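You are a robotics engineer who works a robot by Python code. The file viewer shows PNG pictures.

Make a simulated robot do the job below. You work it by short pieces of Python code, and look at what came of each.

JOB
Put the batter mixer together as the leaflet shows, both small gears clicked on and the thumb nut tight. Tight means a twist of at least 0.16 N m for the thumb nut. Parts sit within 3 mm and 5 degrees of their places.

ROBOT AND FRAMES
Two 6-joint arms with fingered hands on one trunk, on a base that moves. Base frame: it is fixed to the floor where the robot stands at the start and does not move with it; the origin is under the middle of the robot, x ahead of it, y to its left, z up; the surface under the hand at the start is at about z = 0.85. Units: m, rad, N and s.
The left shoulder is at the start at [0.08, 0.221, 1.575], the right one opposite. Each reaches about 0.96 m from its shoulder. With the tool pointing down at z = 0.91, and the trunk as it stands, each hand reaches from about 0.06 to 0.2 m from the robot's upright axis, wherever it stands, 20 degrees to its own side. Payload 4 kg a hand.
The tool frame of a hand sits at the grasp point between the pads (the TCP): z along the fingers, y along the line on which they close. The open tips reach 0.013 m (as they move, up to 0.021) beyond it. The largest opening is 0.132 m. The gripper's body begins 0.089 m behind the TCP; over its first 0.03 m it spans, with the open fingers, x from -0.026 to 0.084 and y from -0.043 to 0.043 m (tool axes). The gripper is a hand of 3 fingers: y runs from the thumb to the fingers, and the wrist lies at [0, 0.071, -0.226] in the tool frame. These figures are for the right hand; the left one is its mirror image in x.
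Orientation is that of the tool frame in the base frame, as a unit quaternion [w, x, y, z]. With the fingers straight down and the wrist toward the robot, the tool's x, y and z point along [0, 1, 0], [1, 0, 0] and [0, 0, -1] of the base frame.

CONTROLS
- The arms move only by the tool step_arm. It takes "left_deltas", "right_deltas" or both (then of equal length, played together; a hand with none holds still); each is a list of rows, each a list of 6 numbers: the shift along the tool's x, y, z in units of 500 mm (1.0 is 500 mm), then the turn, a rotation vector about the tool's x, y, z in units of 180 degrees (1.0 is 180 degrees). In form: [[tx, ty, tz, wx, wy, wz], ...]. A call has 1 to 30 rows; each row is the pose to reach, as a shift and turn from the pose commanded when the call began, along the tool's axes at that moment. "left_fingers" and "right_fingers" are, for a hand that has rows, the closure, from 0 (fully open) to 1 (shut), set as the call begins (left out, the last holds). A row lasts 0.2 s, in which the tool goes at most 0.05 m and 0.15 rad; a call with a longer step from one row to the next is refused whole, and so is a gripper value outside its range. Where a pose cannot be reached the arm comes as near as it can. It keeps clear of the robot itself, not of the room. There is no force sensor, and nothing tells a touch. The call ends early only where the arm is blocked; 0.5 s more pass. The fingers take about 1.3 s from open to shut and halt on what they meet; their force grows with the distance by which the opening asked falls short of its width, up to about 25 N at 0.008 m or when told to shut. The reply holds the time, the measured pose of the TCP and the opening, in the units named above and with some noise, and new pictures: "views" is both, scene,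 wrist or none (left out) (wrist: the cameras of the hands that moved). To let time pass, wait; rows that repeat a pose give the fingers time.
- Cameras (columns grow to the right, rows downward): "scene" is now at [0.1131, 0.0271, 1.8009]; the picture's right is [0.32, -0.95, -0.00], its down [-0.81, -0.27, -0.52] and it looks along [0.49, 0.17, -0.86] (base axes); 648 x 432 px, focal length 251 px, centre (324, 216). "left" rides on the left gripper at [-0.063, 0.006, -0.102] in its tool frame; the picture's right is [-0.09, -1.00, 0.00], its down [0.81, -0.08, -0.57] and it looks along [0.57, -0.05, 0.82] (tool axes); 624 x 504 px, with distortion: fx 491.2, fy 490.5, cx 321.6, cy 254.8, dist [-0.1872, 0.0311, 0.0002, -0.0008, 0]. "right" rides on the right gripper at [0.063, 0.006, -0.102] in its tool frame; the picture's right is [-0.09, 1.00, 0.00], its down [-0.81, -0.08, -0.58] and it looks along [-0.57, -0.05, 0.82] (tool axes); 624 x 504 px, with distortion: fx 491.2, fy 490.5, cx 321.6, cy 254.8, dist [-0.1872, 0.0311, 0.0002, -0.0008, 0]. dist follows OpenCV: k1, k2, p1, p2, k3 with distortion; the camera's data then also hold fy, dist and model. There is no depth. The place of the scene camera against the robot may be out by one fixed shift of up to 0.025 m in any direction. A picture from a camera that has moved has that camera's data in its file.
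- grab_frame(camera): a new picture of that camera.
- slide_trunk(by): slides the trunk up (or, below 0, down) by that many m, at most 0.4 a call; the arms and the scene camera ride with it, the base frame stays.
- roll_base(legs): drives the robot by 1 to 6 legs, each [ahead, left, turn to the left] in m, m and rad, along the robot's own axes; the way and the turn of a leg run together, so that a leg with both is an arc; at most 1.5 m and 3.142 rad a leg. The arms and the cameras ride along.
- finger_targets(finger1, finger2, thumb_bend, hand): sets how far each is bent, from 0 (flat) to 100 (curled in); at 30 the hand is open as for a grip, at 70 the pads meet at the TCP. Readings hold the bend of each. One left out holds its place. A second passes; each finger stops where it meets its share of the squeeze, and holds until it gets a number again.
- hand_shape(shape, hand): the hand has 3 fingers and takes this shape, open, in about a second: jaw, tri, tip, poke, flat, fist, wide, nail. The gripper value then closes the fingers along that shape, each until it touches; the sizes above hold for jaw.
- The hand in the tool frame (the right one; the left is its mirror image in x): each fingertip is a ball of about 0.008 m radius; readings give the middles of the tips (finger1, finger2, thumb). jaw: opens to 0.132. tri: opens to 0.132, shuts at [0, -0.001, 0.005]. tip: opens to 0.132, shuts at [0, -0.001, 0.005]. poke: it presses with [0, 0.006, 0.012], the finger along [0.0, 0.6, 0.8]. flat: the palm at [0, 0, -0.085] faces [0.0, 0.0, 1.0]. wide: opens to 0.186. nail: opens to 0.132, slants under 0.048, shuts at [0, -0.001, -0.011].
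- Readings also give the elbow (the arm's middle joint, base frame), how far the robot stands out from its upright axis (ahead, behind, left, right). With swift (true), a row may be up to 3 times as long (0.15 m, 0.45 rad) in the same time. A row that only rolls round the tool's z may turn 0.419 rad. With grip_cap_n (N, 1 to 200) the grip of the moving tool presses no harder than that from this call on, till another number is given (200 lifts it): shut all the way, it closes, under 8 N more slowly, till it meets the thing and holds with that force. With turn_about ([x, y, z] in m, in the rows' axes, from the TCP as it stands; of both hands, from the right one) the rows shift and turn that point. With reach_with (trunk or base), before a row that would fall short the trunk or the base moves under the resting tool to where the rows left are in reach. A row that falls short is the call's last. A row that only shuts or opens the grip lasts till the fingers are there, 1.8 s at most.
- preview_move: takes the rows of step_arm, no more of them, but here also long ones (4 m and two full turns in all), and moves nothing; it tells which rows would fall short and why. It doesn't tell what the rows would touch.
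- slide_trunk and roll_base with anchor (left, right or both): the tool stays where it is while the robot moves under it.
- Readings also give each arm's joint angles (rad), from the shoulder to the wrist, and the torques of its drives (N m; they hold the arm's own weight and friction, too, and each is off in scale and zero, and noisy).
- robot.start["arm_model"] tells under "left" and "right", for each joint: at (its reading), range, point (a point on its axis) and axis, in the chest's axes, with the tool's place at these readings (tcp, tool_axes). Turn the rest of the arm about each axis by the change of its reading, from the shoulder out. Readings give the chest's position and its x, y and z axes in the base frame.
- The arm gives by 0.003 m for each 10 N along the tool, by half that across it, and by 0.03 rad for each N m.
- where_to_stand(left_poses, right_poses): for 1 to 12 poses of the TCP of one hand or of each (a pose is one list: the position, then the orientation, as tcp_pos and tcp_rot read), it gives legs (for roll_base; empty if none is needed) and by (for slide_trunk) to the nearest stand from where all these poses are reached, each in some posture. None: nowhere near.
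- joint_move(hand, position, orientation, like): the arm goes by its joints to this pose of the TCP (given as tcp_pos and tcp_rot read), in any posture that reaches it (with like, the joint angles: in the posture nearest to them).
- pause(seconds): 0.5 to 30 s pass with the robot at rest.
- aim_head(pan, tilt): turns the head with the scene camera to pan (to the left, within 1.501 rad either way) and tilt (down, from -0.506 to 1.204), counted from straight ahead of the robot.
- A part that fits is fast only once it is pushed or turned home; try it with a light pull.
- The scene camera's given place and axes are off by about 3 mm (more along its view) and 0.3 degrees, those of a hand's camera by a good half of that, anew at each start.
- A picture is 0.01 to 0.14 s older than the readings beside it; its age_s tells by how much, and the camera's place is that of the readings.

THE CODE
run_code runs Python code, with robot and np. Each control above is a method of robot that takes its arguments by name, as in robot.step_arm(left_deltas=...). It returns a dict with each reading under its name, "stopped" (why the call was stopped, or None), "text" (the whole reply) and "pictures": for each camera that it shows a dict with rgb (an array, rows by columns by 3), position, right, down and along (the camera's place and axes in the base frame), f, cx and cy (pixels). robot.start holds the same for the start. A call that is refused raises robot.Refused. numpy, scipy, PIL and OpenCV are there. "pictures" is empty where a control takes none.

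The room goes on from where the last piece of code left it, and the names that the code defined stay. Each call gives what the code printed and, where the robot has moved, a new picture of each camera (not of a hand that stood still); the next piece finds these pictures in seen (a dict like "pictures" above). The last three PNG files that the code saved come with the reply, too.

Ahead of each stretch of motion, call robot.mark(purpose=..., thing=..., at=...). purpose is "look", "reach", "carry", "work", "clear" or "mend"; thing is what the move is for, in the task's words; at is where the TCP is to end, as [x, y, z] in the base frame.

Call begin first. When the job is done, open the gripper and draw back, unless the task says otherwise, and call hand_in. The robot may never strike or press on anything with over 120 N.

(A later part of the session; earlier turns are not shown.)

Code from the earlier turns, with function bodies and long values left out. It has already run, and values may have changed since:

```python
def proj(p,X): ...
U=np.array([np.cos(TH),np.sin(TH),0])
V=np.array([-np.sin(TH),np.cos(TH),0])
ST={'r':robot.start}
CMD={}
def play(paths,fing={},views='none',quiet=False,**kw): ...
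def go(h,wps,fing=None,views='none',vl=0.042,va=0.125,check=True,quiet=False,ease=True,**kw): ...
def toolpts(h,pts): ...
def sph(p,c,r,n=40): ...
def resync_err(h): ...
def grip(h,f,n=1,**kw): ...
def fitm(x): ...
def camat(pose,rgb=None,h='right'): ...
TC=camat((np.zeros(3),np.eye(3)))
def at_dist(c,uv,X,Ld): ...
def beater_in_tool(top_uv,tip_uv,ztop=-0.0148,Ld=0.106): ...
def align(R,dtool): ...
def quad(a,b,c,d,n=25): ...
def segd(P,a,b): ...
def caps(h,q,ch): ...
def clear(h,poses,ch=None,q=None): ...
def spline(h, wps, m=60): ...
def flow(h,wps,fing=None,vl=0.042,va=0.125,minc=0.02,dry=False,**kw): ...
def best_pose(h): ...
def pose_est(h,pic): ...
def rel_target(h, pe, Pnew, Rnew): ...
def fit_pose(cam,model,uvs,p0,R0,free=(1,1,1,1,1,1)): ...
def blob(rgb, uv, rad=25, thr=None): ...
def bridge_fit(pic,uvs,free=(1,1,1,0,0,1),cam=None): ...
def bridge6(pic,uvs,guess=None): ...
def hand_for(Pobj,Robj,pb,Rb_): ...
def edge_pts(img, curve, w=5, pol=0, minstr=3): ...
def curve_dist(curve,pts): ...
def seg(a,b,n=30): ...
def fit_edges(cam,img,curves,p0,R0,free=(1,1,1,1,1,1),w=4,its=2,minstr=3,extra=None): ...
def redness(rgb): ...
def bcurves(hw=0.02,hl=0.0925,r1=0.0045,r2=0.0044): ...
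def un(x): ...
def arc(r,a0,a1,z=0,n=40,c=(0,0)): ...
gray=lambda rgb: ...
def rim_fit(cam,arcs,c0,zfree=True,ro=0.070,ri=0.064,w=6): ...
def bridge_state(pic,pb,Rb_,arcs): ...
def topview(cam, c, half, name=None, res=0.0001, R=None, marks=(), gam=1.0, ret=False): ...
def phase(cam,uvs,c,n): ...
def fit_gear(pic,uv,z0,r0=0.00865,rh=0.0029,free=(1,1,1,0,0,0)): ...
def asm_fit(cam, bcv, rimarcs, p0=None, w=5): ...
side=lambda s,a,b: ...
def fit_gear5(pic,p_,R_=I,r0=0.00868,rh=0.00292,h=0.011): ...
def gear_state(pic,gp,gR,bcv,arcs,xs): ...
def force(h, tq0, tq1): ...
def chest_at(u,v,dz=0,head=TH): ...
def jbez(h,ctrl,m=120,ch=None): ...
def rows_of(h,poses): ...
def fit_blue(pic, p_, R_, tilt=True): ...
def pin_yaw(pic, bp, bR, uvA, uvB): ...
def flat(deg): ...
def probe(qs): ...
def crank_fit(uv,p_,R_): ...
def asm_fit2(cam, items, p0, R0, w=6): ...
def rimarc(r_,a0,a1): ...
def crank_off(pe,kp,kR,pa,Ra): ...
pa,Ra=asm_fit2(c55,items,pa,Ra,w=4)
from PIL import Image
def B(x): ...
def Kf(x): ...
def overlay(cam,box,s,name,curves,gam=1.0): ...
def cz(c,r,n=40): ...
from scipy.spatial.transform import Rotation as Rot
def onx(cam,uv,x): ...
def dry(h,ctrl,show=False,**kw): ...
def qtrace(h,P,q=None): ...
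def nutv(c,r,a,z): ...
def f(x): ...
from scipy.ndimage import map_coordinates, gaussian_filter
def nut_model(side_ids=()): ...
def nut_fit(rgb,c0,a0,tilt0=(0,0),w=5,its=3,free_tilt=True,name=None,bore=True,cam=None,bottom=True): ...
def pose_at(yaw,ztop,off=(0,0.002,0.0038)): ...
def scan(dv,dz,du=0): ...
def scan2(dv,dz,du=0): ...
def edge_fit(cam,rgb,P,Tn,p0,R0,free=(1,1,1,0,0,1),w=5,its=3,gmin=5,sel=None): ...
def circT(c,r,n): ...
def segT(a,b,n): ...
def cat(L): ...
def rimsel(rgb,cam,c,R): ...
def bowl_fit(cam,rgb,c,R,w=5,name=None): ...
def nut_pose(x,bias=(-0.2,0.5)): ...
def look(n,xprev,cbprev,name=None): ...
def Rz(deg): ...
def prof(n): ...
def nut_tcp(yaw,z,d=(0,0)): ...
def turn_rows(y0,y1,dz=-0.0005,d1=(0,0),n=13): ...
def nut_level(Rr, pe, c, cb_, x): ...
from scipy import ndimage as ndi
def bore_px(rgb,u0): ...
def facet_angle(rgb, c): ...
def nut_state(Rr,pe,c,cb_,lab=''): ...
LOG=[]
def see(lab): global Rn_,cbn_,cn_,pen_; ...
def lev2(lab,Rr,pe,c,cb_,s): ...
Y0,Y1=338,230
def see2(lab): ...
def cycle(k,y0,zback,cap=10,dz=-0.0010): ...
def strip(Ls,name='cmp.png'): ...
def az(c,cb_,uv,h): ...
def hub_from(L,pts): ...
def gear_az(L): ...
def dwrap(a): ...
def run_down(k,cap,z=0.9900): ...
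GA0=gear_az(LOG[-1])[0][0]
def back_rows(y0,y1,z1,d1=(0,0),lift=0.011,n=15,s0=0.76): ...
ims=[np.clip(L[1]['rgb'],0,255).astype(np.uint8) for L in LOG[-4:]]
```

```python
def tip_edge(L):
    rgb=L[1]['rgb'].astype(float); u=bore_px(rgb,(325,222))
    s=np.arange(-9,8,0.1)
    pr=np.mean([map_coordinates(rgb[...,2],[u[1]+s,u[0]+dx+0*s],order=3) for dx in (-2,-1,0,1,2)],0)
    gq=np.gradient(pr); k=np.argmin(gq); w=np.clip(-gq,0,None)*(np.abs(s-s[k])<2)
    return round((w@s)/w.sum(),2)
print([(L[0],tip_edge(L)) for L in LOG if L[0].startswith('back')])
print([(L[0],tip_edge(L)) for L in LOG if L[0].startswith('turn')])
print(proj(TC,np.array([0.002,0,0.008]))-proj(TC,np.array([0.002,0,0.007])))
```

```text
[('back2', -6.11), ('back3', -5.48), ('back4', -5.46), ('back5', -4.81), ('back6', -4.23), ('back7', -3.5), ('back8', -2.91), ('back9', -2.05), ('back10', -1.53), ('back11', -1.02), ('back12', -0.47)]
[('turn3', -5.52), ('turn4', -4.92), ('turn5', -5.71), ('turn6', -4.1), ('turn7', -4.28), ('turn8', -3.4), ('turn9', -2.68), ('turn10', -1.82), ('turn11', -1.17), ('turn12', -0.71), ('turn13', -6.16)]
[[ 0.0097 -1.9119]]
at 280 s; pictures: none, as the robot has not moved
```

```python
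def run_down2(k,cap,z=0.9896):
    prev=[tip_edge(L) for L in LOG if L[0].startswith('back')][-1]
    r=play({'right':back_rows(Y1,Y0,z,d1=(-0.001,0.0005),n=15)},{'right':0.76},quiet=True); s0=see('back%d'%(k-1))
    te=tip_edge(LOG[-1]); print('   tip',te,'gain',round(te-prev,2))
    if te-prev<0.3 or r['stopped']: return False
    r=play({'right':turn_rows(Y0,Y1,dz=-0.0006,d1=(-0.001,-0.0015),n=14)},{'right':1.0},grip_cap_n=cap,quiet=True); s1=see('turn%d'%k)
    ga=gear_az(LOG[-1]); d=dwrap(s1[2]-s0[2]); pin=pin_az(LOG[-1])
    print('== stroke',k,'facet change',round(d,1),'bridge',ga,pin,'t',r['time_s'])
    return (-11<d<5) and abs(pin-PA0)<1.5 and not r['stopped']
def pin_az(L):
    # heading of the bridge, from its long edges beyond the small gear
    P_,T_=cat([segT((0.062,0.02,0),(0.098,0.02,0),14),segT((-0.098,0.02,0),(-0.055,0.02,0),14),segT((0.055,-0.02,0),(0.085,-0.02,0),12)])
    rgb=L[1]['rgb'].astype(float); red=gaussian_filter(np.clip((rgb[...,0]-1.35*rgb[...,1]-20)/30,0,1),0.7)
    best=[]
    for a in np.arange(-60,20,0.25):
        R=Rz(a)@Ra; X=L[4]+P_@R.T; n=np.sign(P_[:,1:2])*R[:,1]*0.0012
        ui=proj(L[3],X-n); uo=proj(L[3],X+n)
        best.append((np.sum(map_coordinates(red,[ui[:,1],ui[:,0]],order=1)-map_coordinates(red,[uo[:,1],uo[:,0]],order=1)),a))
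    b=np.array(best); m=b[:,0]>0.9*b[:,0].max()
    return round(float(b[m,1].mean()),2)
print([(L[0],pin_az(L)) for L in LOG if L[0].startswith('turn')])
PA0=pin_az(LOG[-1])
for k in (14,15,16):
    if not run_down2(k,6): break
ims=[np.clip(L[1]['rgb'],0,255).astype(np.uint8) for L in LOG[-4:]]
Image.fromarray(np.vstack([np.hstack(ims[0::2]),np.hstack(ims[1::2])])).save('four.png')
```

```text
[('turn3', 0.0), ('turn4', 0.0), ('turn5', 0.0), ('turn6', -0.12), ('turn7', 0.0), ('turn8', 0.0), ('turn9', -0.25), ('turn10', 0.0), ('turn11', 0.0), ('turn12', -0.25), ('turn13', -0.38)]
back13 bore px [325.4 216.5] level 34.36 in tool [0.5 1.2 3.8] facet 27.9
    bowl [0.8204 0.163  0.9522] hub top in tool 16.7 tq7 -0.18
   tip 0.16 gain 0.63
turn14 bore px [324.6 219.4] level 32.28 in tool [-1.4  0.8  5.7] facet 28.2
    bowl [0.8212 0.1614 0.9518] hub top in tool 16.5 tq7 -0.36
== stroke 14 facet change 0.3 bridge [[-1.6, 37.3]] 0.0 t 287.4
back14 bore px [327.6 221.9] level 34.07 in tool [-1.3  1.6  4.1] facet 15.3
    bowl [0.8205 0.1637 0.952 ] hub top in tool 16.7 tq7 -0.15
   tip 0.15 gain -0.01
at 291 s; pictures: scene, right, four.png
```

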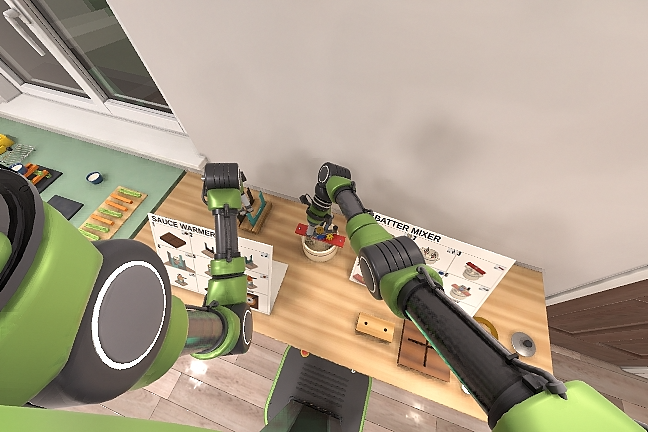

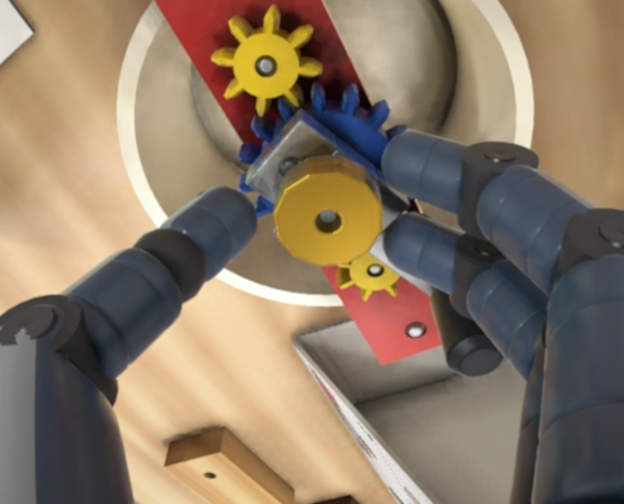

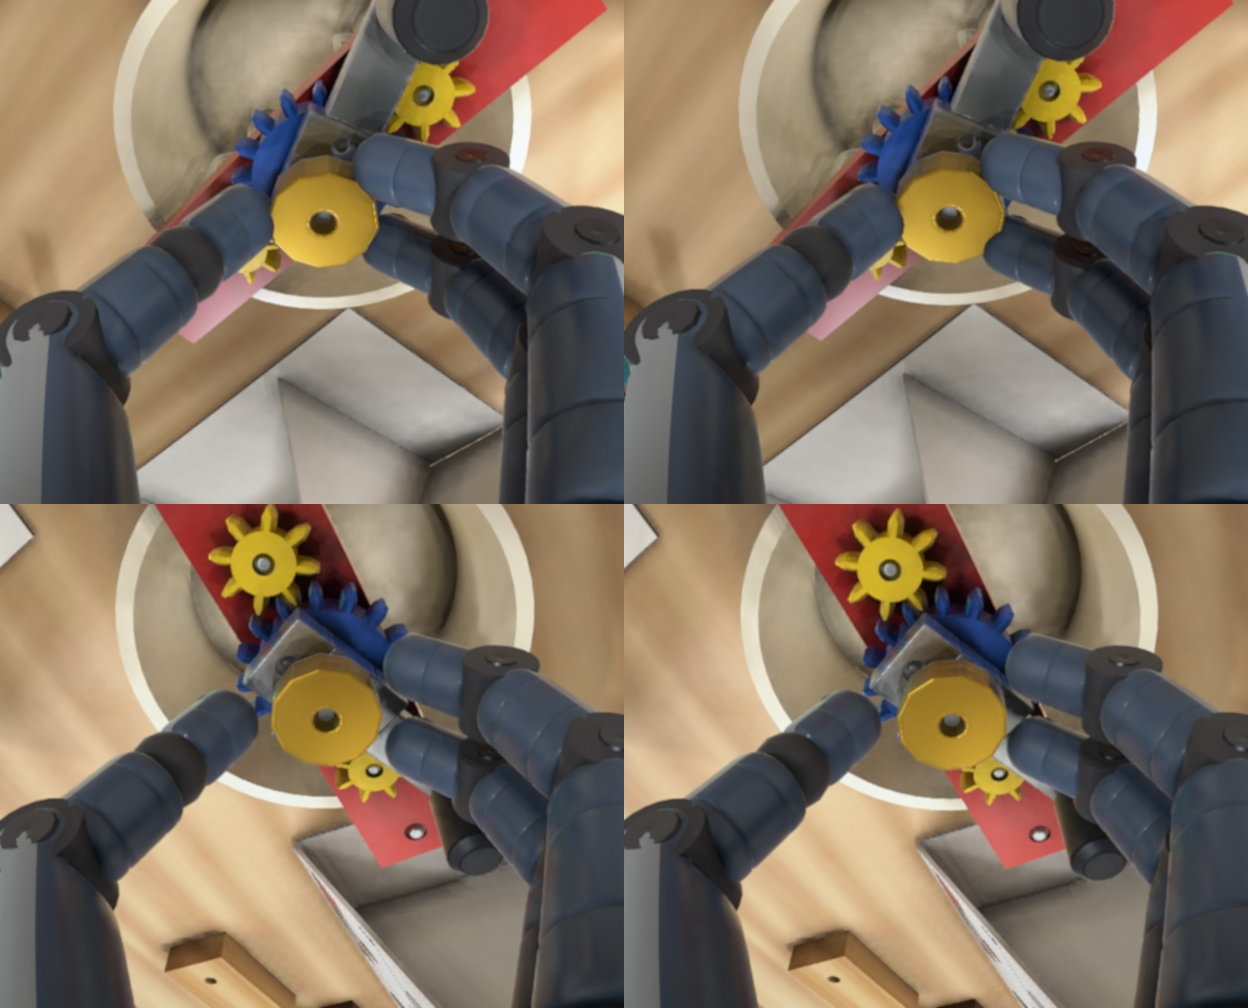

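```python
def turn_part(y0,y1,n,dz=-0.0001,hold=False):
    p,R=CMD['right']; P=[(p,R)] if hold else []
    p0n,_=nut_tcp(y0,p[2]); dp=p-p0n
    d_end=-0.001*U-0.0015*V
    for s in (prof(n) if n>2 else np.arange(1,n+1)/n):
        y=y0+(y1-y0)*s; k=(y0-y)/(y0-Y1)
        q,Rq=nut_tcp(y,p[2]+dz*s); P.append((q+dp*(1-k)+d_end*k,Rq))
    return P
def tq_avg(n=12):
    T_=[]
    for i in range(n):
        r=robot.grab_frame(camera='right'); T_.append(r['right_joint torques'])
    return np.mean(T_,0).round(2),np.std(T_,0).round(2)
try: print(tq_avg())
except Exception as e: print('no tq',e)
r=grip('right',1.0,2,grip_cap_n=12); s0=see('grip15'); print(tip_edge(LOG[-1]),pin_az(LOG[-1]),r['right_fingertips'])
r=play({'right':turn_part(338,318,4)}); s1=see('part15a'); print(tip_edge(LOG[-1]),pin_az(LOG[-1]),r['right_fingertips'])
```

```text
no tq 'right_joint torques'
right T [0.8182 0.1625 0.9885] err mm [ 0.1907 -0.2815 -1.1   ] rot err [-0.08 -0.08  0.21] gap 0.0174 q [-0.627, 0.757, 0.0, 0.595, 0.583, -1.738, 0.99] stopped None
grip15 bore px [325.9 222.2] level 33.95 in tool [-1.   1.2  3.6] facet 15.1
    bowl [0.8203 0.1628 0.9514] hub top in tool 16.0 tq7 -0.12
0.23 0.25 [[0.0123, 0.0159, 0.0056], [-0.0116, 0.0179, 0.0047], [0.0, -0.0181, 0.0042]]
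right T [0.8179 0.163  0.9886] err mm [-0.4093  0.1486 -0.9   ] rot err [ 0.13 -0.19  0.27] gap 0.0159 q [-0.613, 0.632, 0.0, 0.822, 0.677, -1.623, 1.314] stopped None
part15a bore px [329.8 220.2] level 33.69 in tool [-0.7  2.2  3.9] facet 10.3
    bowl [0.8196 0.1626 0.9519] hub top in tool 16.1 tq7 0.07
0.63 0.12 [[0.0124, 0.0142, 0.0054], [-0.0118, 0.0158, 0.0053], [0.0002, -0.0146, 0.0039]]
at 294 s; pictures: scene, right
```

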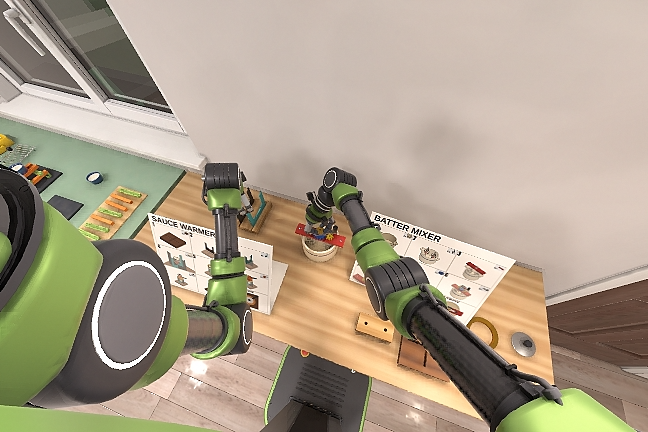

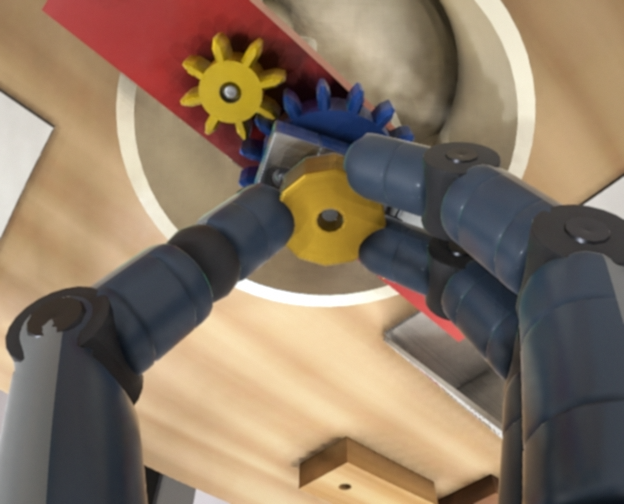

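```python
tiles=[]
for L in LOG[-2:]:
    im=(255*(np.clip(L[1]['rgb'],0,255)/255)**0.65).astype(np.uint8)
    tiles.append(np.array(Image.fromarray(im).crop((190,110,470,300)).resize((1260,855),Image.BICUBIC)))
Image.fromarray(tiles[0]).save('a.png'); Image.fromarray(tiles[1]).save('b.png')
print(ST['r']['text'])
```

```text
time_s: 293.7
left_tcp_pos: [0.5632, 0.6974, 1.0872]
left_tcp_rot: [-0.023, 0.979, -0.198, 0.034]
left_finger_gap: 0.0549
left_shape: jaw
left_bend: [53.0, 53.0, 54.0]
left_fingertips: [[-0.0126, 0.0362, 0.0054], [0.0117, 0.035, 0.0052], [0.0, -0.0362, 0.004]]
left_joint angles: [0.426, 0.0, 0.0, 2.011, -0.204, -1.272, -2.791]
left_joint torques: [0.62, 9.9, -1.08, 7.38, -0.01, 0.68, -0.04]
left_elbow: [0.2942, 0.3821, 1.1997]
right_tcp_pos: [0.6884, 0.4707, 0.9886]
right_tcp_rot: [0.0, 0.812, 0.583, 0.002]
right_finger_gap: 0.0159
right_shape: tri
right_bend: [66.0, 65.0, 65.0]
right_fingertips: [[0.0124, 0.0142, 0.0054], [-0.0118, 0.0158, 0.0053], [0.0002, -0.0146, 0.0039]]
right_joint angles: [-0.613, 0.632, 0.0, 0.822, 0.677, -1.623, 1.314]
right_joint torques: [-0.52, 19.28, -1.7, 7.07, 0.22, -0.33, 0.07]
right_elbow: [0.5757, 0.1619, 1.295]
right joints allow a turn about the tool's z of: [1.571, -0.524]
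trunk travel left (down, up): [-0.827, 0.013]
robot x, y, heading: [0.2802, 0.1209, 0.4]
stands out: [0.628, 0.29, 0.489, 0.318]
chest position: [0.2855, 0.1229, 1.5747]
chest axes: [[0.9211, 0.3894, -0.0024], [-0.3894, 0.9211, -0.0015], [0.0017, 0.0023, 1.0]]
head pan, tilt: [0.326, 1.026]
at 294 s; pictures: a.png, b.png
```

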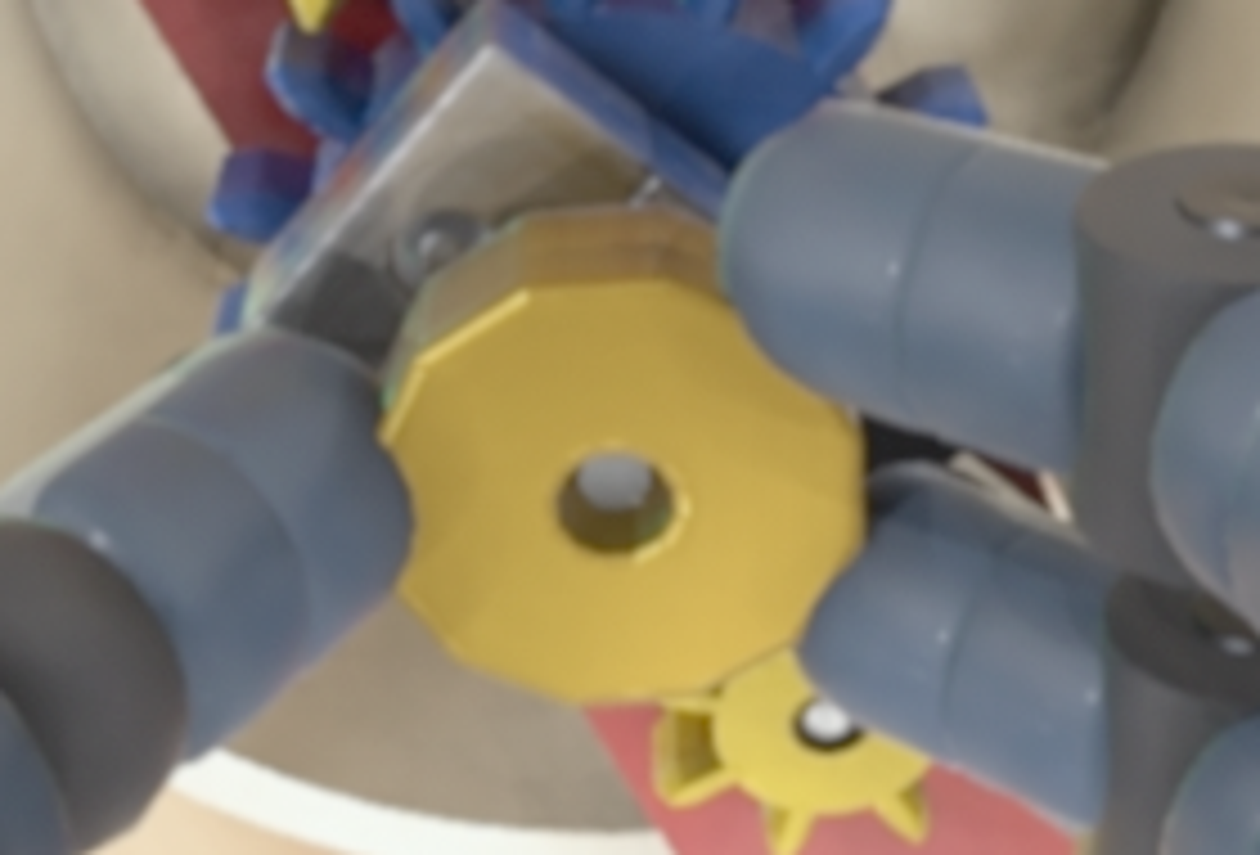

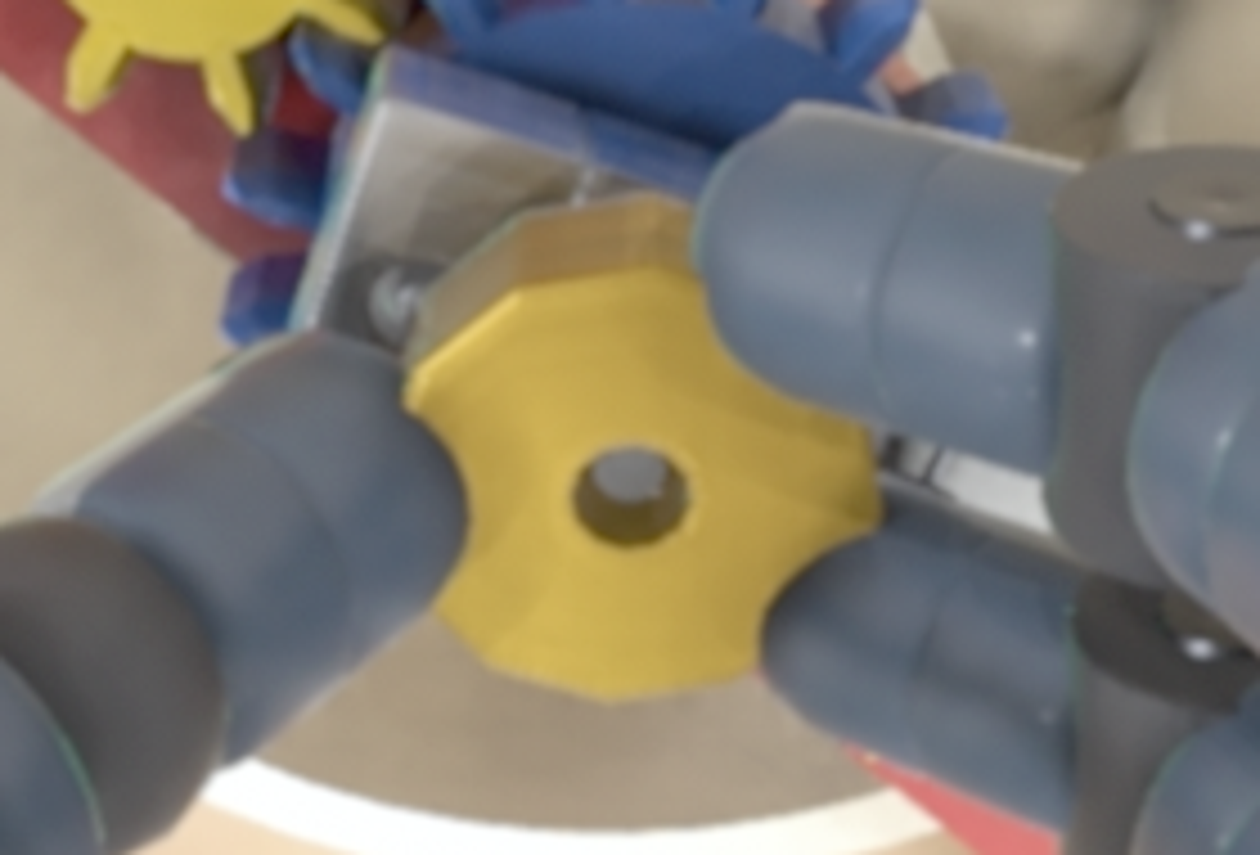

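```python
r=play({'right':turn_part(318,296,4)}); s1=see('part15b'); print(tip_edge(LOG[-1]),pin_az(LOG[-1]),r['right_fingertips'])
im=(255*(np.clip(LOG[-1][1]['rgb'],0,255)/255)**0.65).astype(np.uint8)
Image.fromarray(im).crop((190,110,470,300)).resize((1260,855),Image.BICUBIC).save('b.png')
```

```text
right T [0.8191 0.1645 0.9898] err mm [0.4611 1.747  0.4   ] rot err [ 0.15 -0.06  0.2 ] gap 0.0161 q [-0.609, 0.525, 0.0, 1.0, 0.696, -1.436, 1.653] stopped None
part15b bore px [328.5 220. ] level 33.58 in tool [-0.6  1.9  3.9] facet 8.2
    bowl [0.8205 0.1638 0.9521] hub top in tool 16.0 tq7 0.06
0.82 0.12 [[0.0124, 0.0142, 0.0054], [-0.0118, 0.0158, 0.0053], [-0.0003, -0.0153, 0.0032]]
at 295 s; pictures: scene, right, b.png
```

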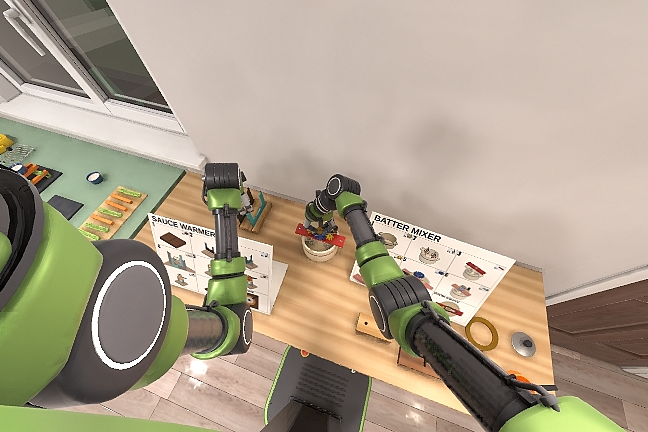

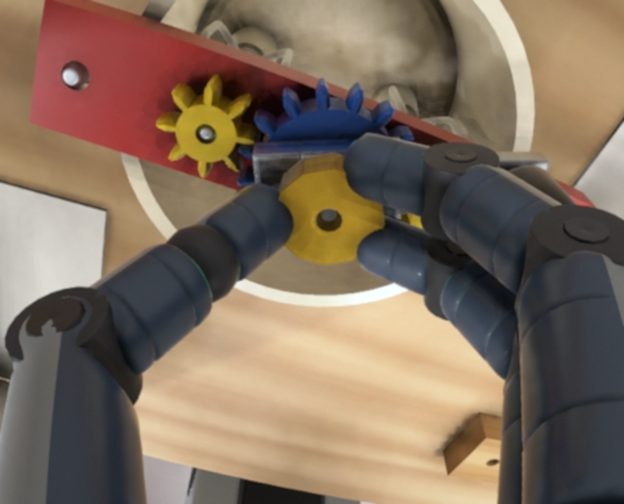

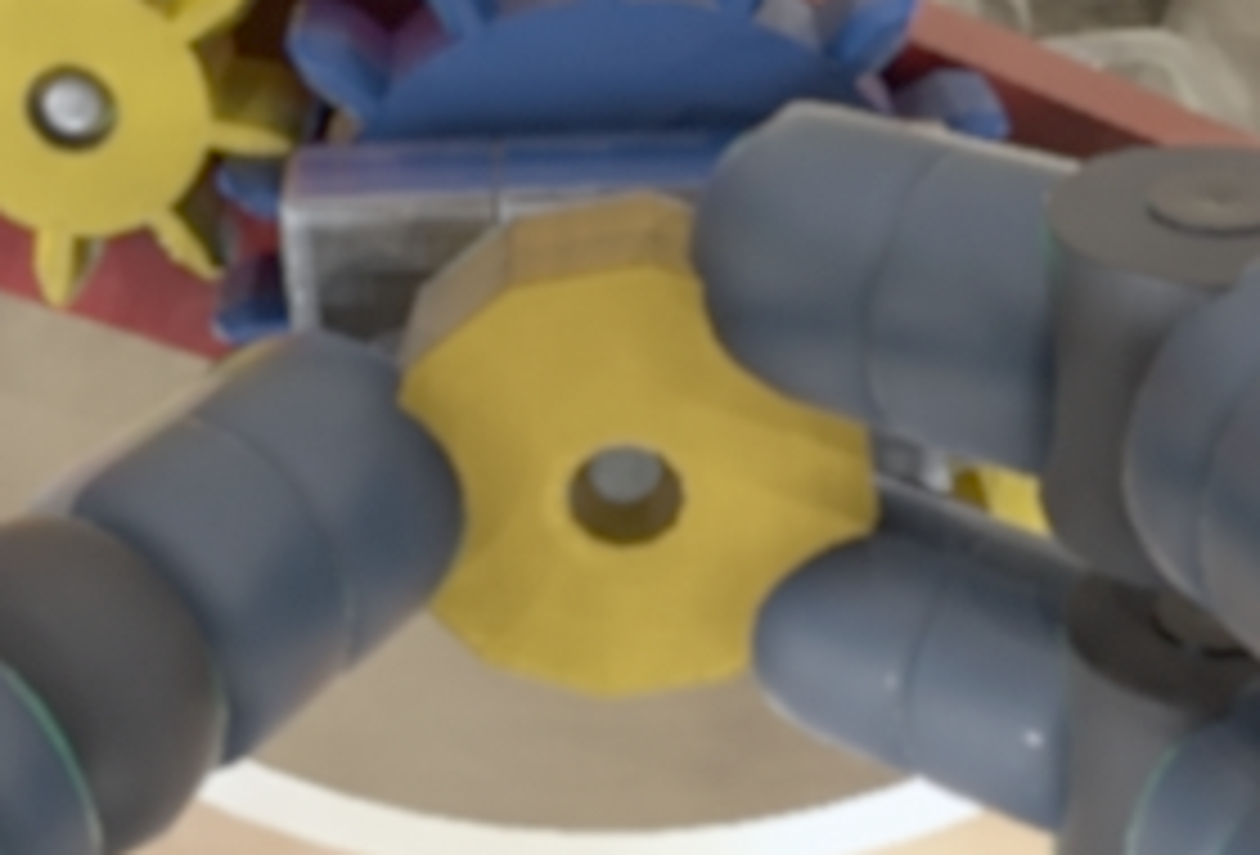

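```python
def part(y0,y1,lab,n=5,**kw):
    f0=LOG[-1][5][2]
    r=play({'right':turn_part(y0,y1,n)},**kw); s1=see(lab); pa_=pin_az(LOG[-1]); d=dwrap(s1[2]-f0)
    print('==',lab,'facet change',round(d,1),'bridge',pa_,'tip',tip_edge(LOG[-1]),r['right_fingertips'])
    return abs(d)<5 and abs(pa_)<1.5 and not r['stopped']
if part(296,261,'part15c'): part(261,230,'turn15')
im=(255*(np.clip(LOG[-1][1]['rgb'],0,255)/255)**0.65).astype(np.uint8)
Image.fromarray(im).crop((190,110,470,300)).resize((1260,855),Image.BICUBIC).save('b.png')
```

```text
right T [0.8216 0.1623 0.9889] err mm [ 2.0486  0.043  -0.4   ] rot err [0.   0.   0.16] gap 0.016 q [-0.642, 0.401, 0.0, 1.199, 0.525, -1.119, 2.246] stopped None
part15c bore px [326.1 220.4] level 32.6 in tool [-1.4  1.2  5. ] facet 9.3
    bowl [0.8222 0.162  0.9513] hub top in tool 16.1 tq7 -0.07
== part15c facet change 1.1 bridge 0.12 tip 0.74 [[0.0124, 0.0142, 0.0054], [-0.0123, 0.0157, 0.0051], [0.0, -0.0165, 0.0043]]
right T [0.8214 0.1619 0.9891] err mm [ 1.2109  0.5594 -0.1   ] rot err [0.16 0.32 0.11] gap 0.0156 q [-0.703, 0.347, 0.0, 1.279, 0.143, -0.939, 2.925] stopped None
turn15 bore px [326.1 222.2] level 32.71 in tool [-1.9  1.1  5. ] facet 9.2
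    bowl [0.8211 0.1615 0.9511] hub top in tool 16.2 tq7 -0.28
== turn15 facet change -0.0 bridge 0.0 tip -3.26 [[0.0119, 0.0132, 0.0049], [-0.0123, 0.0157, 0.0051], [0.0, -0.0165, 0.0043]]
at 298 s; pictures: scene, right, b.png
```

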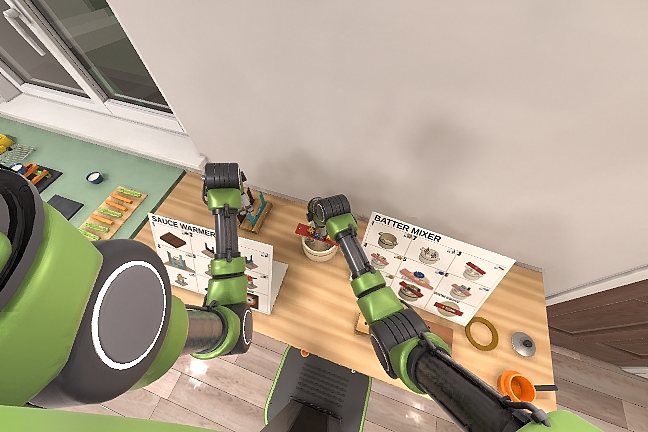

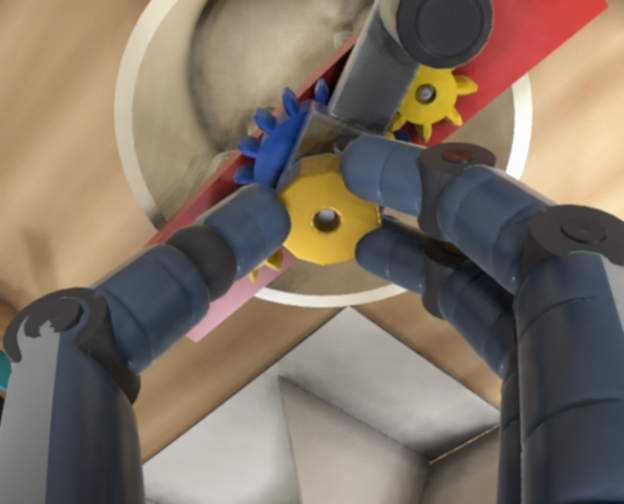

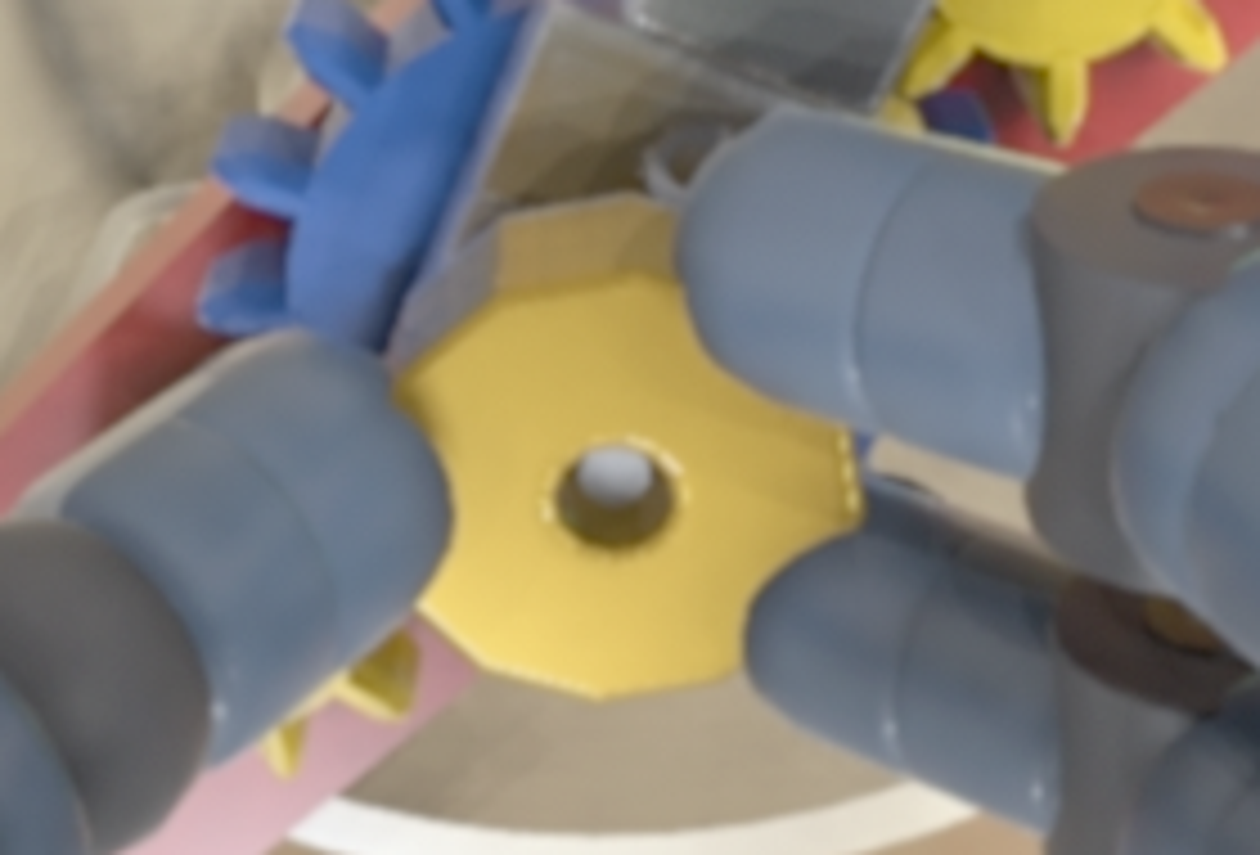

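```python
r=play({'right':back_rows(Y1,Y0,0.9893,d1=(-0.001,0.0005),n=15)},{'right':0.76}); s0=see('back15')
print([(L[0],tip_edge(L),round(L[5][1][0]*1000,1)) for L in LOG if L[0].startswith('back')])
strip([L for L in LOG if L[0].startswith('back')][-4:])
```

```text
right T [0.8178 0.1621 0.9898] err mm [-0.2286 -0.755   0.5   ] rot err [0.08 0.08 0.04] gap 0.0308 q [-0.627, 0.749, 0.0, 0.614, 0.585, -1.745, 0.995] stopped None
back15 bore px [327.2 217.8] level 33.62 in tool [-0.4  1.6  4.6] facet 27.6
    bowl [0.8192 0.1626 0.9518] hub top in tool 16.7 tq7 -0.23
[('back2', -6.11, -0.5), ('back3', -5.48, 0.0), ('back4', -5.46, -0.6), ('back5', -4.81, -0.3), ('back6', -4.23, -0.3), ('back7', -3.5, -0.3), ('back8', -2.91, -0.5), ('back9', -2.05, -0.3), ('back10', -1.53, 0.3), ('back11', -1.02, -0.5), ('back12', -0.47, -0.3), ('back13', 0.16, 0.5), ('back14', 0.15, -1.3), ('back15', 0.92, -0.4)]
at 302 s; pictures: scene, right, cmp.png
```

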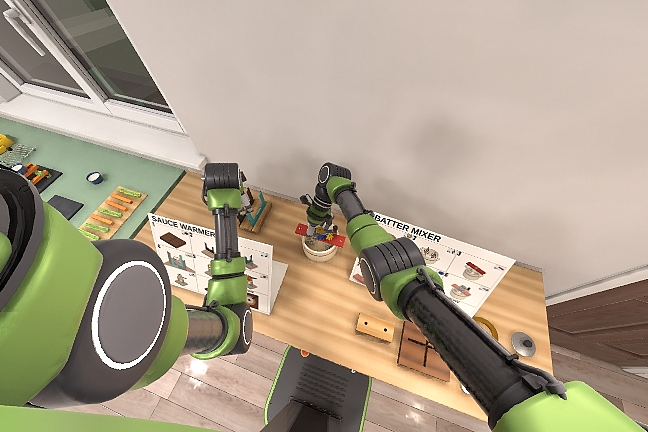

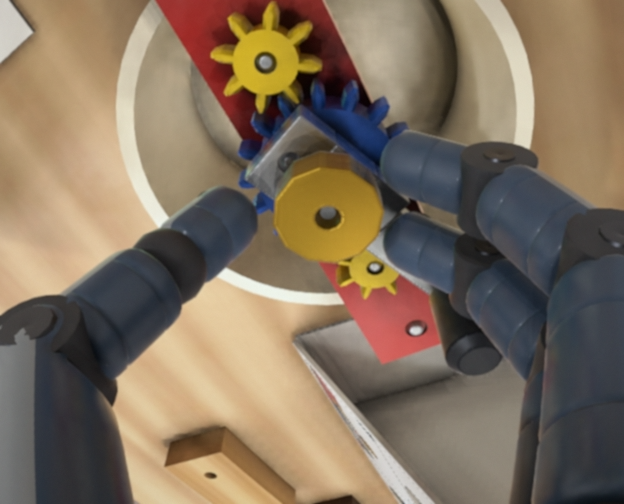

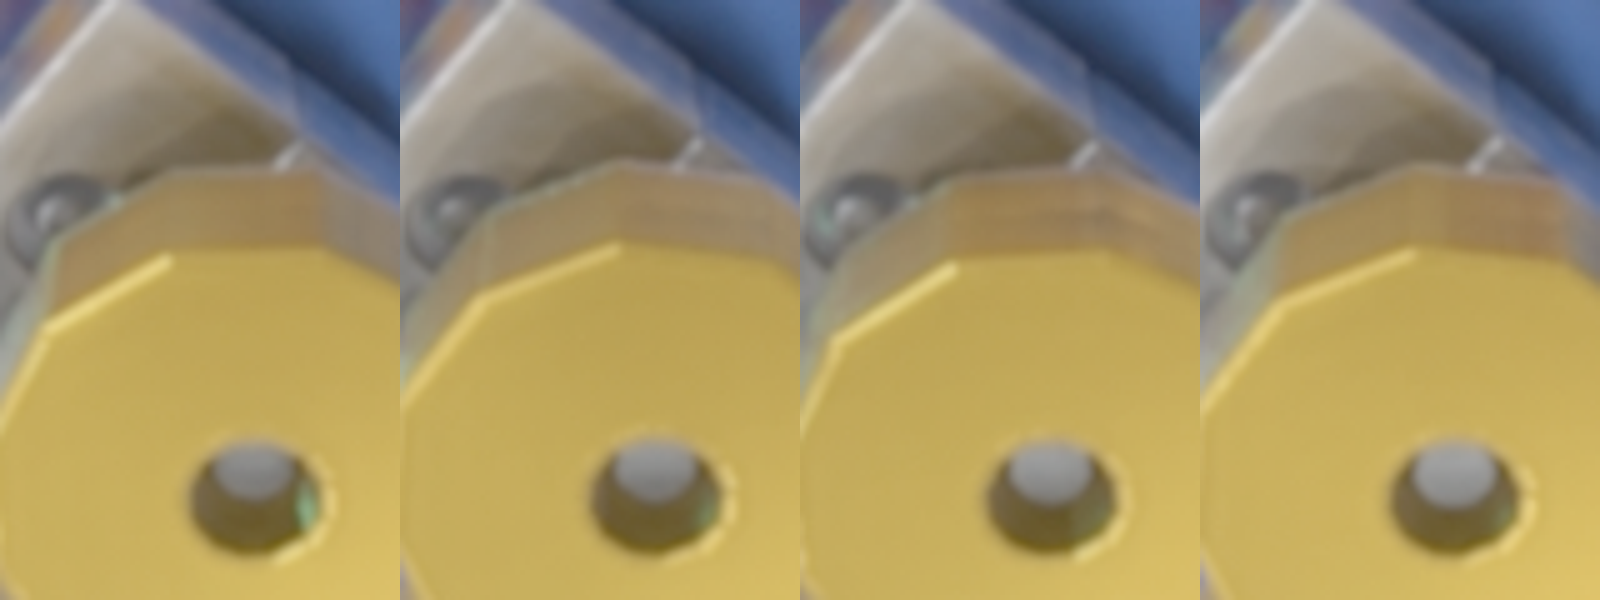

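```python
def part(y0,y1,lab,n=6,hold=False,fing={},**kw):
    f0=LOG[-1][5][2]
    r=play({'right':turn_part(y0,y1,n,hold=hold,dz=-0.0002)},fing,**kw); s1=see(lab); pa_=pin_az(LOG[-1]); d=dwrap(s1[2]-f0)
    print('==',lab,'facet change',round(d,1),'bridge',pa_,r['right_fingertips'])
    return -9<d<4 and abs(pa_)<1.5 and not r['stopped']
if part(338,293,'part16a',hold=True,fing={'right':1.0},grip_cap_n=12): part(293,248,'part16b')
im=(255*(np.clip(LOG[-1][1]['rgb'],0,255)/255)**0.65).astype(np.uint8)
Image.fromarray(im).crop((190,110,470,300)).resize((1260,855),Image.BICUBIC).save('b.png')
```

```text
right T [0.8193 0.164  0.9903] err mm [0.5135 1.2865 1.2   ] rot err [ 0.15 -0.06  0.22] gap 0.0196 q [-0.611, 0.511, 0.0, 1.026, 0.689, -1.412, 1.703] stopped None
part16a bore px [326.9 219. ] level 33.55 in tool [-0.4  1.5  4.1] facet 22.4
    bowl [0.8206 0.1629 0.9522] hub top in tool 16.1 tq7 0.16
== part16a facet change -5.1 bridge 0.25 [[0.0125, 0.0155, 0.0048], [-0.0119, 0.0188, 0.0054], [-0.0001, -0.0181, 0.0029]]
right T [0.8208 0.163  0.9899] err mm [0.941  1.0366 1.    ] rot err [ 0.23 -0.11  0.06] gap 0.0197 q [-0.667, 0.367, 0.0, 1.25, 0.387, -1.018, 2.513] stopped None
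part16b bore px [324.8 220.6] level 33.26 in tool [-1.   0.9  4.4] facet 21.7
    bowl [0.8209 0.1618 0.9518] hub top in tool 16.2 tq7 0.01
== part16b facet change -0.8 bridge -0.12 [[0.0125, 0.0155, 0.0048], [-0.0119, 0.0188, 0.0054], [-0.0001, -0.0181, 0.0029]]
at 306 s; pictures: scene, right, b.png
```

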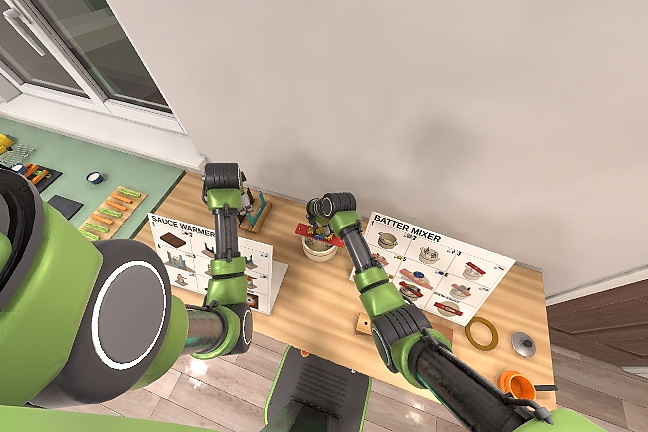

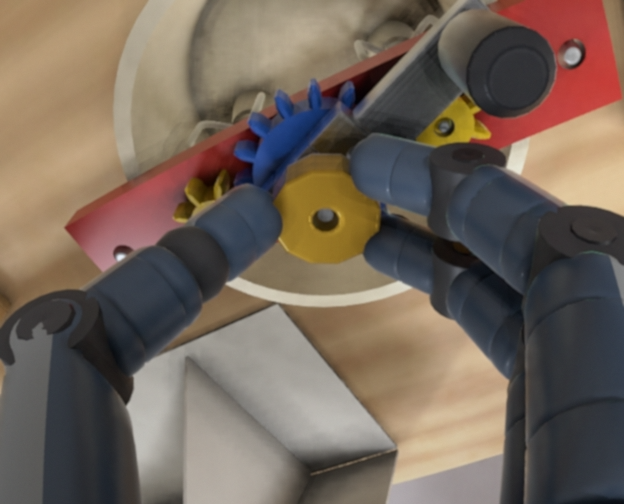

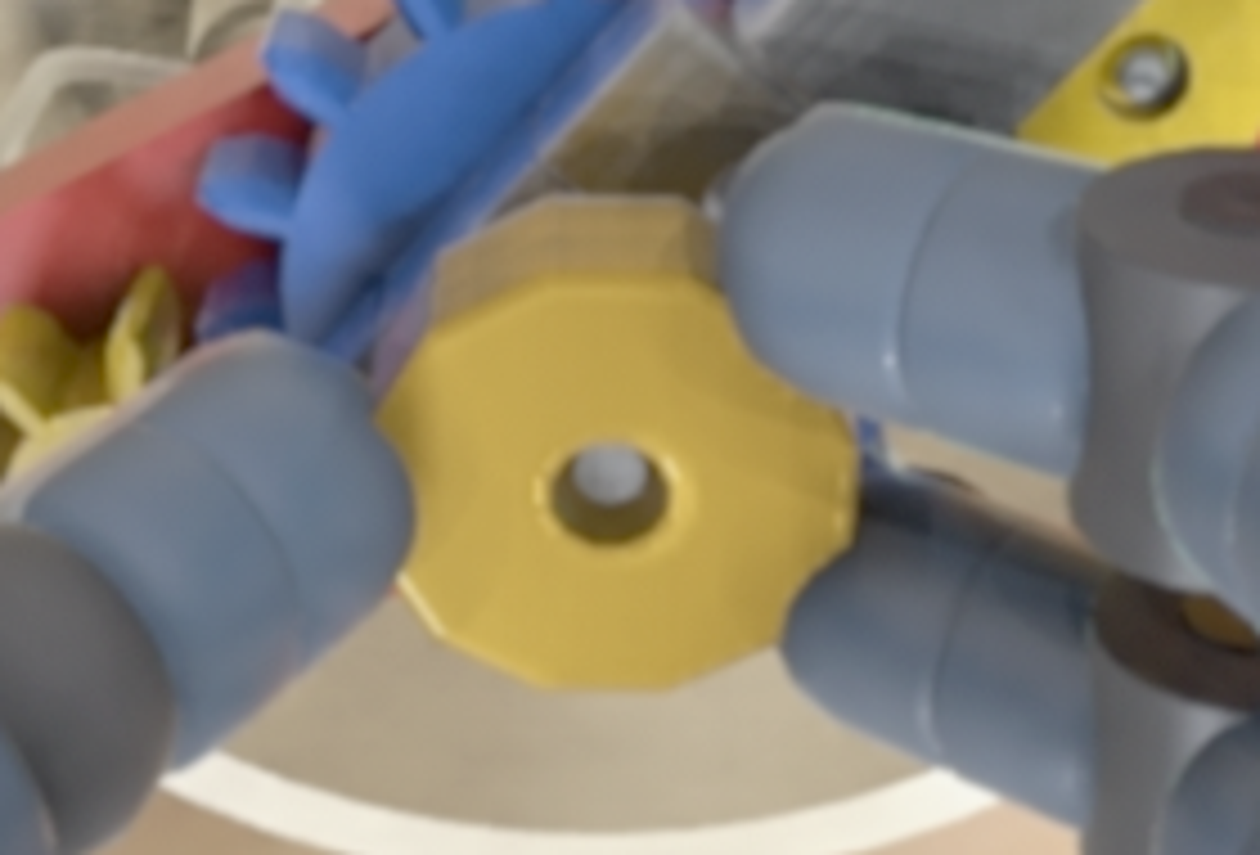

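```python
def stroke90(k,z=0.9890,cap=12):
    r=play({'right':back_rows(248,Y0,z,d1=(-0.001,0.0005),n=13)},{'right':0.76},quiet=True); s0=see('back%d'%(k-1)); print('   tip',tip_edge(LOG[-1]))
    return part(338,293,'part%da'%k,hold=True,fing={'right':1.0},grip_cap_n=cap) and part(293,248,'part%db'%k)
ok=stroke90(17)
if ok: ok=stroke90(18)
im=(255*(np.clip(LOG[-1][1]['rgb'],0,255)/255)**0.65).astype(np.uint8)
Image.fromarray(im).crop((190,110,470,300)).resize((1260,855),Image.BICUBIC).save('b.png')
```

```text
back16 bore px [323.6 220.8] level 33.17 in tool [-1.   0.6  4.3] facet 22.3
    bowl [0.8196 0.1626 0.952 ] hub top in tool 16.0 tq7 -0.22
   tip 1.63
right T [0.8192 0.1624 0.9892] err mm [ 0.4772 -0.3286  0.4   ] rot err [0.02 0.26 0.07] gap 0.017 q [-0.607, 0.513, 0.0, 1.021, 0.696, -1.41, 1.702] stopped None
part17a bore px [324.3 220. ] level 33.55 in tool [-0.2  0.8  3.4] facet 12.1
    bowl [0.8208 0.1628 0.9523] hub top in tool 15.5 tq7 0.12
== part17a facet change -10.1 bridge 0.75 [[0.0119, 0.0148, 0.0033], [-0.0115, 0.014, 0.0049], [0.0003, -0.0158, 0.0035]]
at 312 s; pictures: scene, right, b.png
```

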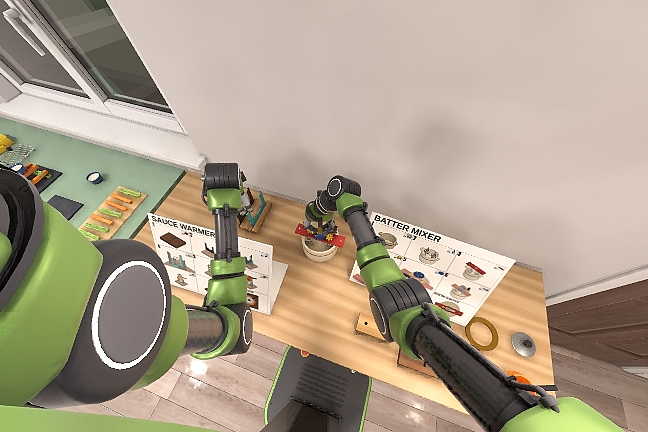

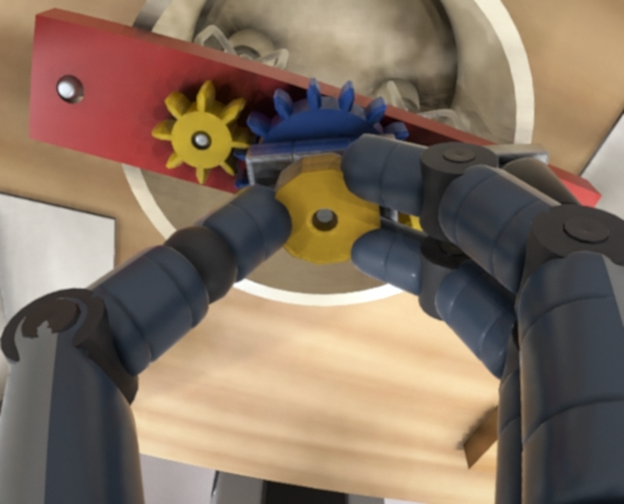

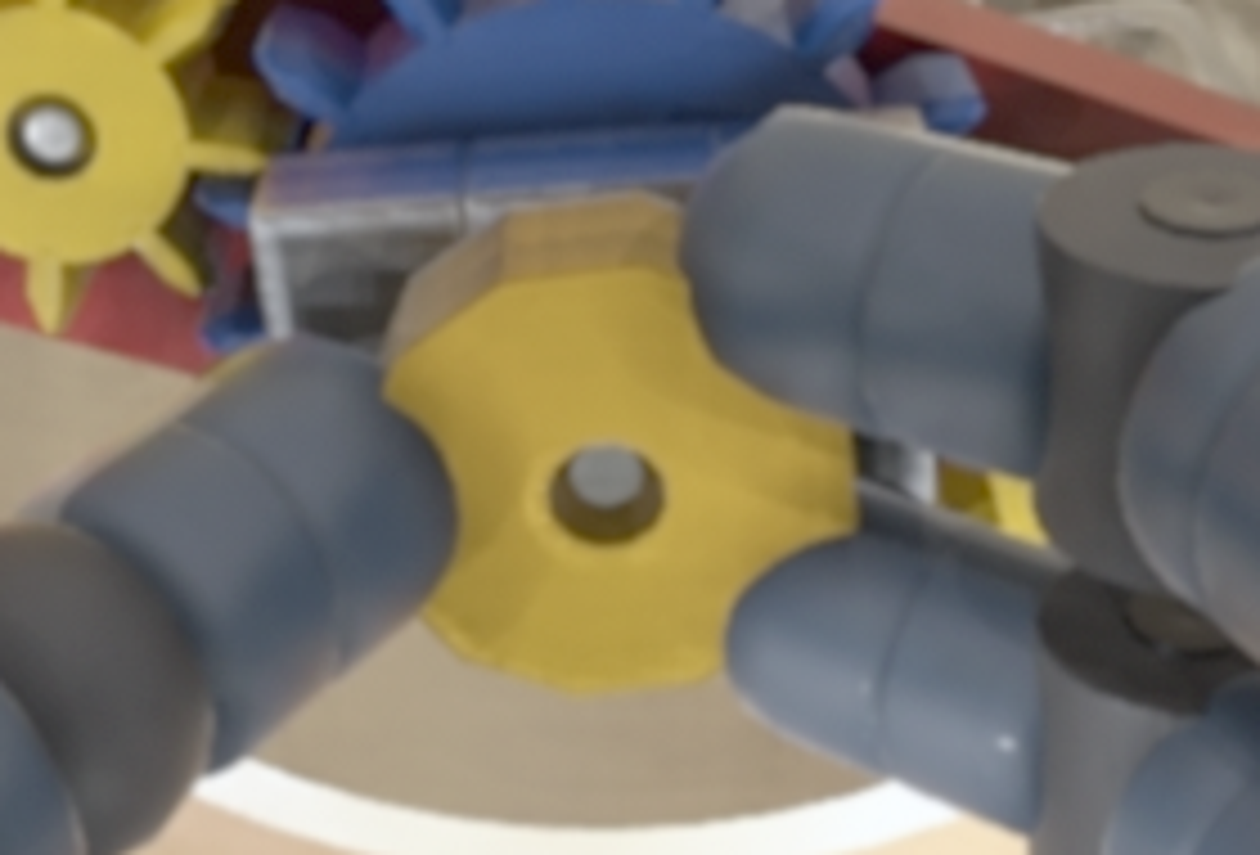

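```python
ok=part(293,248,'part17b')
im=(255*(np.clip(LOG[-1][1]['rgb'],0,255)/255)**0.65).astype(np.uint8)
Image.fromarray(im).crop((190,110,470,300)).resize((1260,855),Image.BICUBIC).save('b.png')
```

```text
right T [0.8212 0.1622 0.9895] err mm [1.3888 0.3021 0.9   ] rot err [-0.    0.11 -0.17] gap 0.017 q [-0.665, 0.372, 0.0, 1.243, 0.387, -1.019, 2.515] stopped None
part17b bore px [323.4 222.4] level 32.61 in tool [-1.4  0.5  4.3] facet 10.8
    bowl [0.8214 0.1618 0.9519] hub top in tool 15.4 tq7 -0.27
== part17b facet change -1.3 bridge 0.0 [[0.0122, 0.013, 0.0044], [-0.0115, 0.014, 0.0049], [0.0003, -0.0158, 0.0035]]
at 313 s; pictures: scene, right, b.png
```

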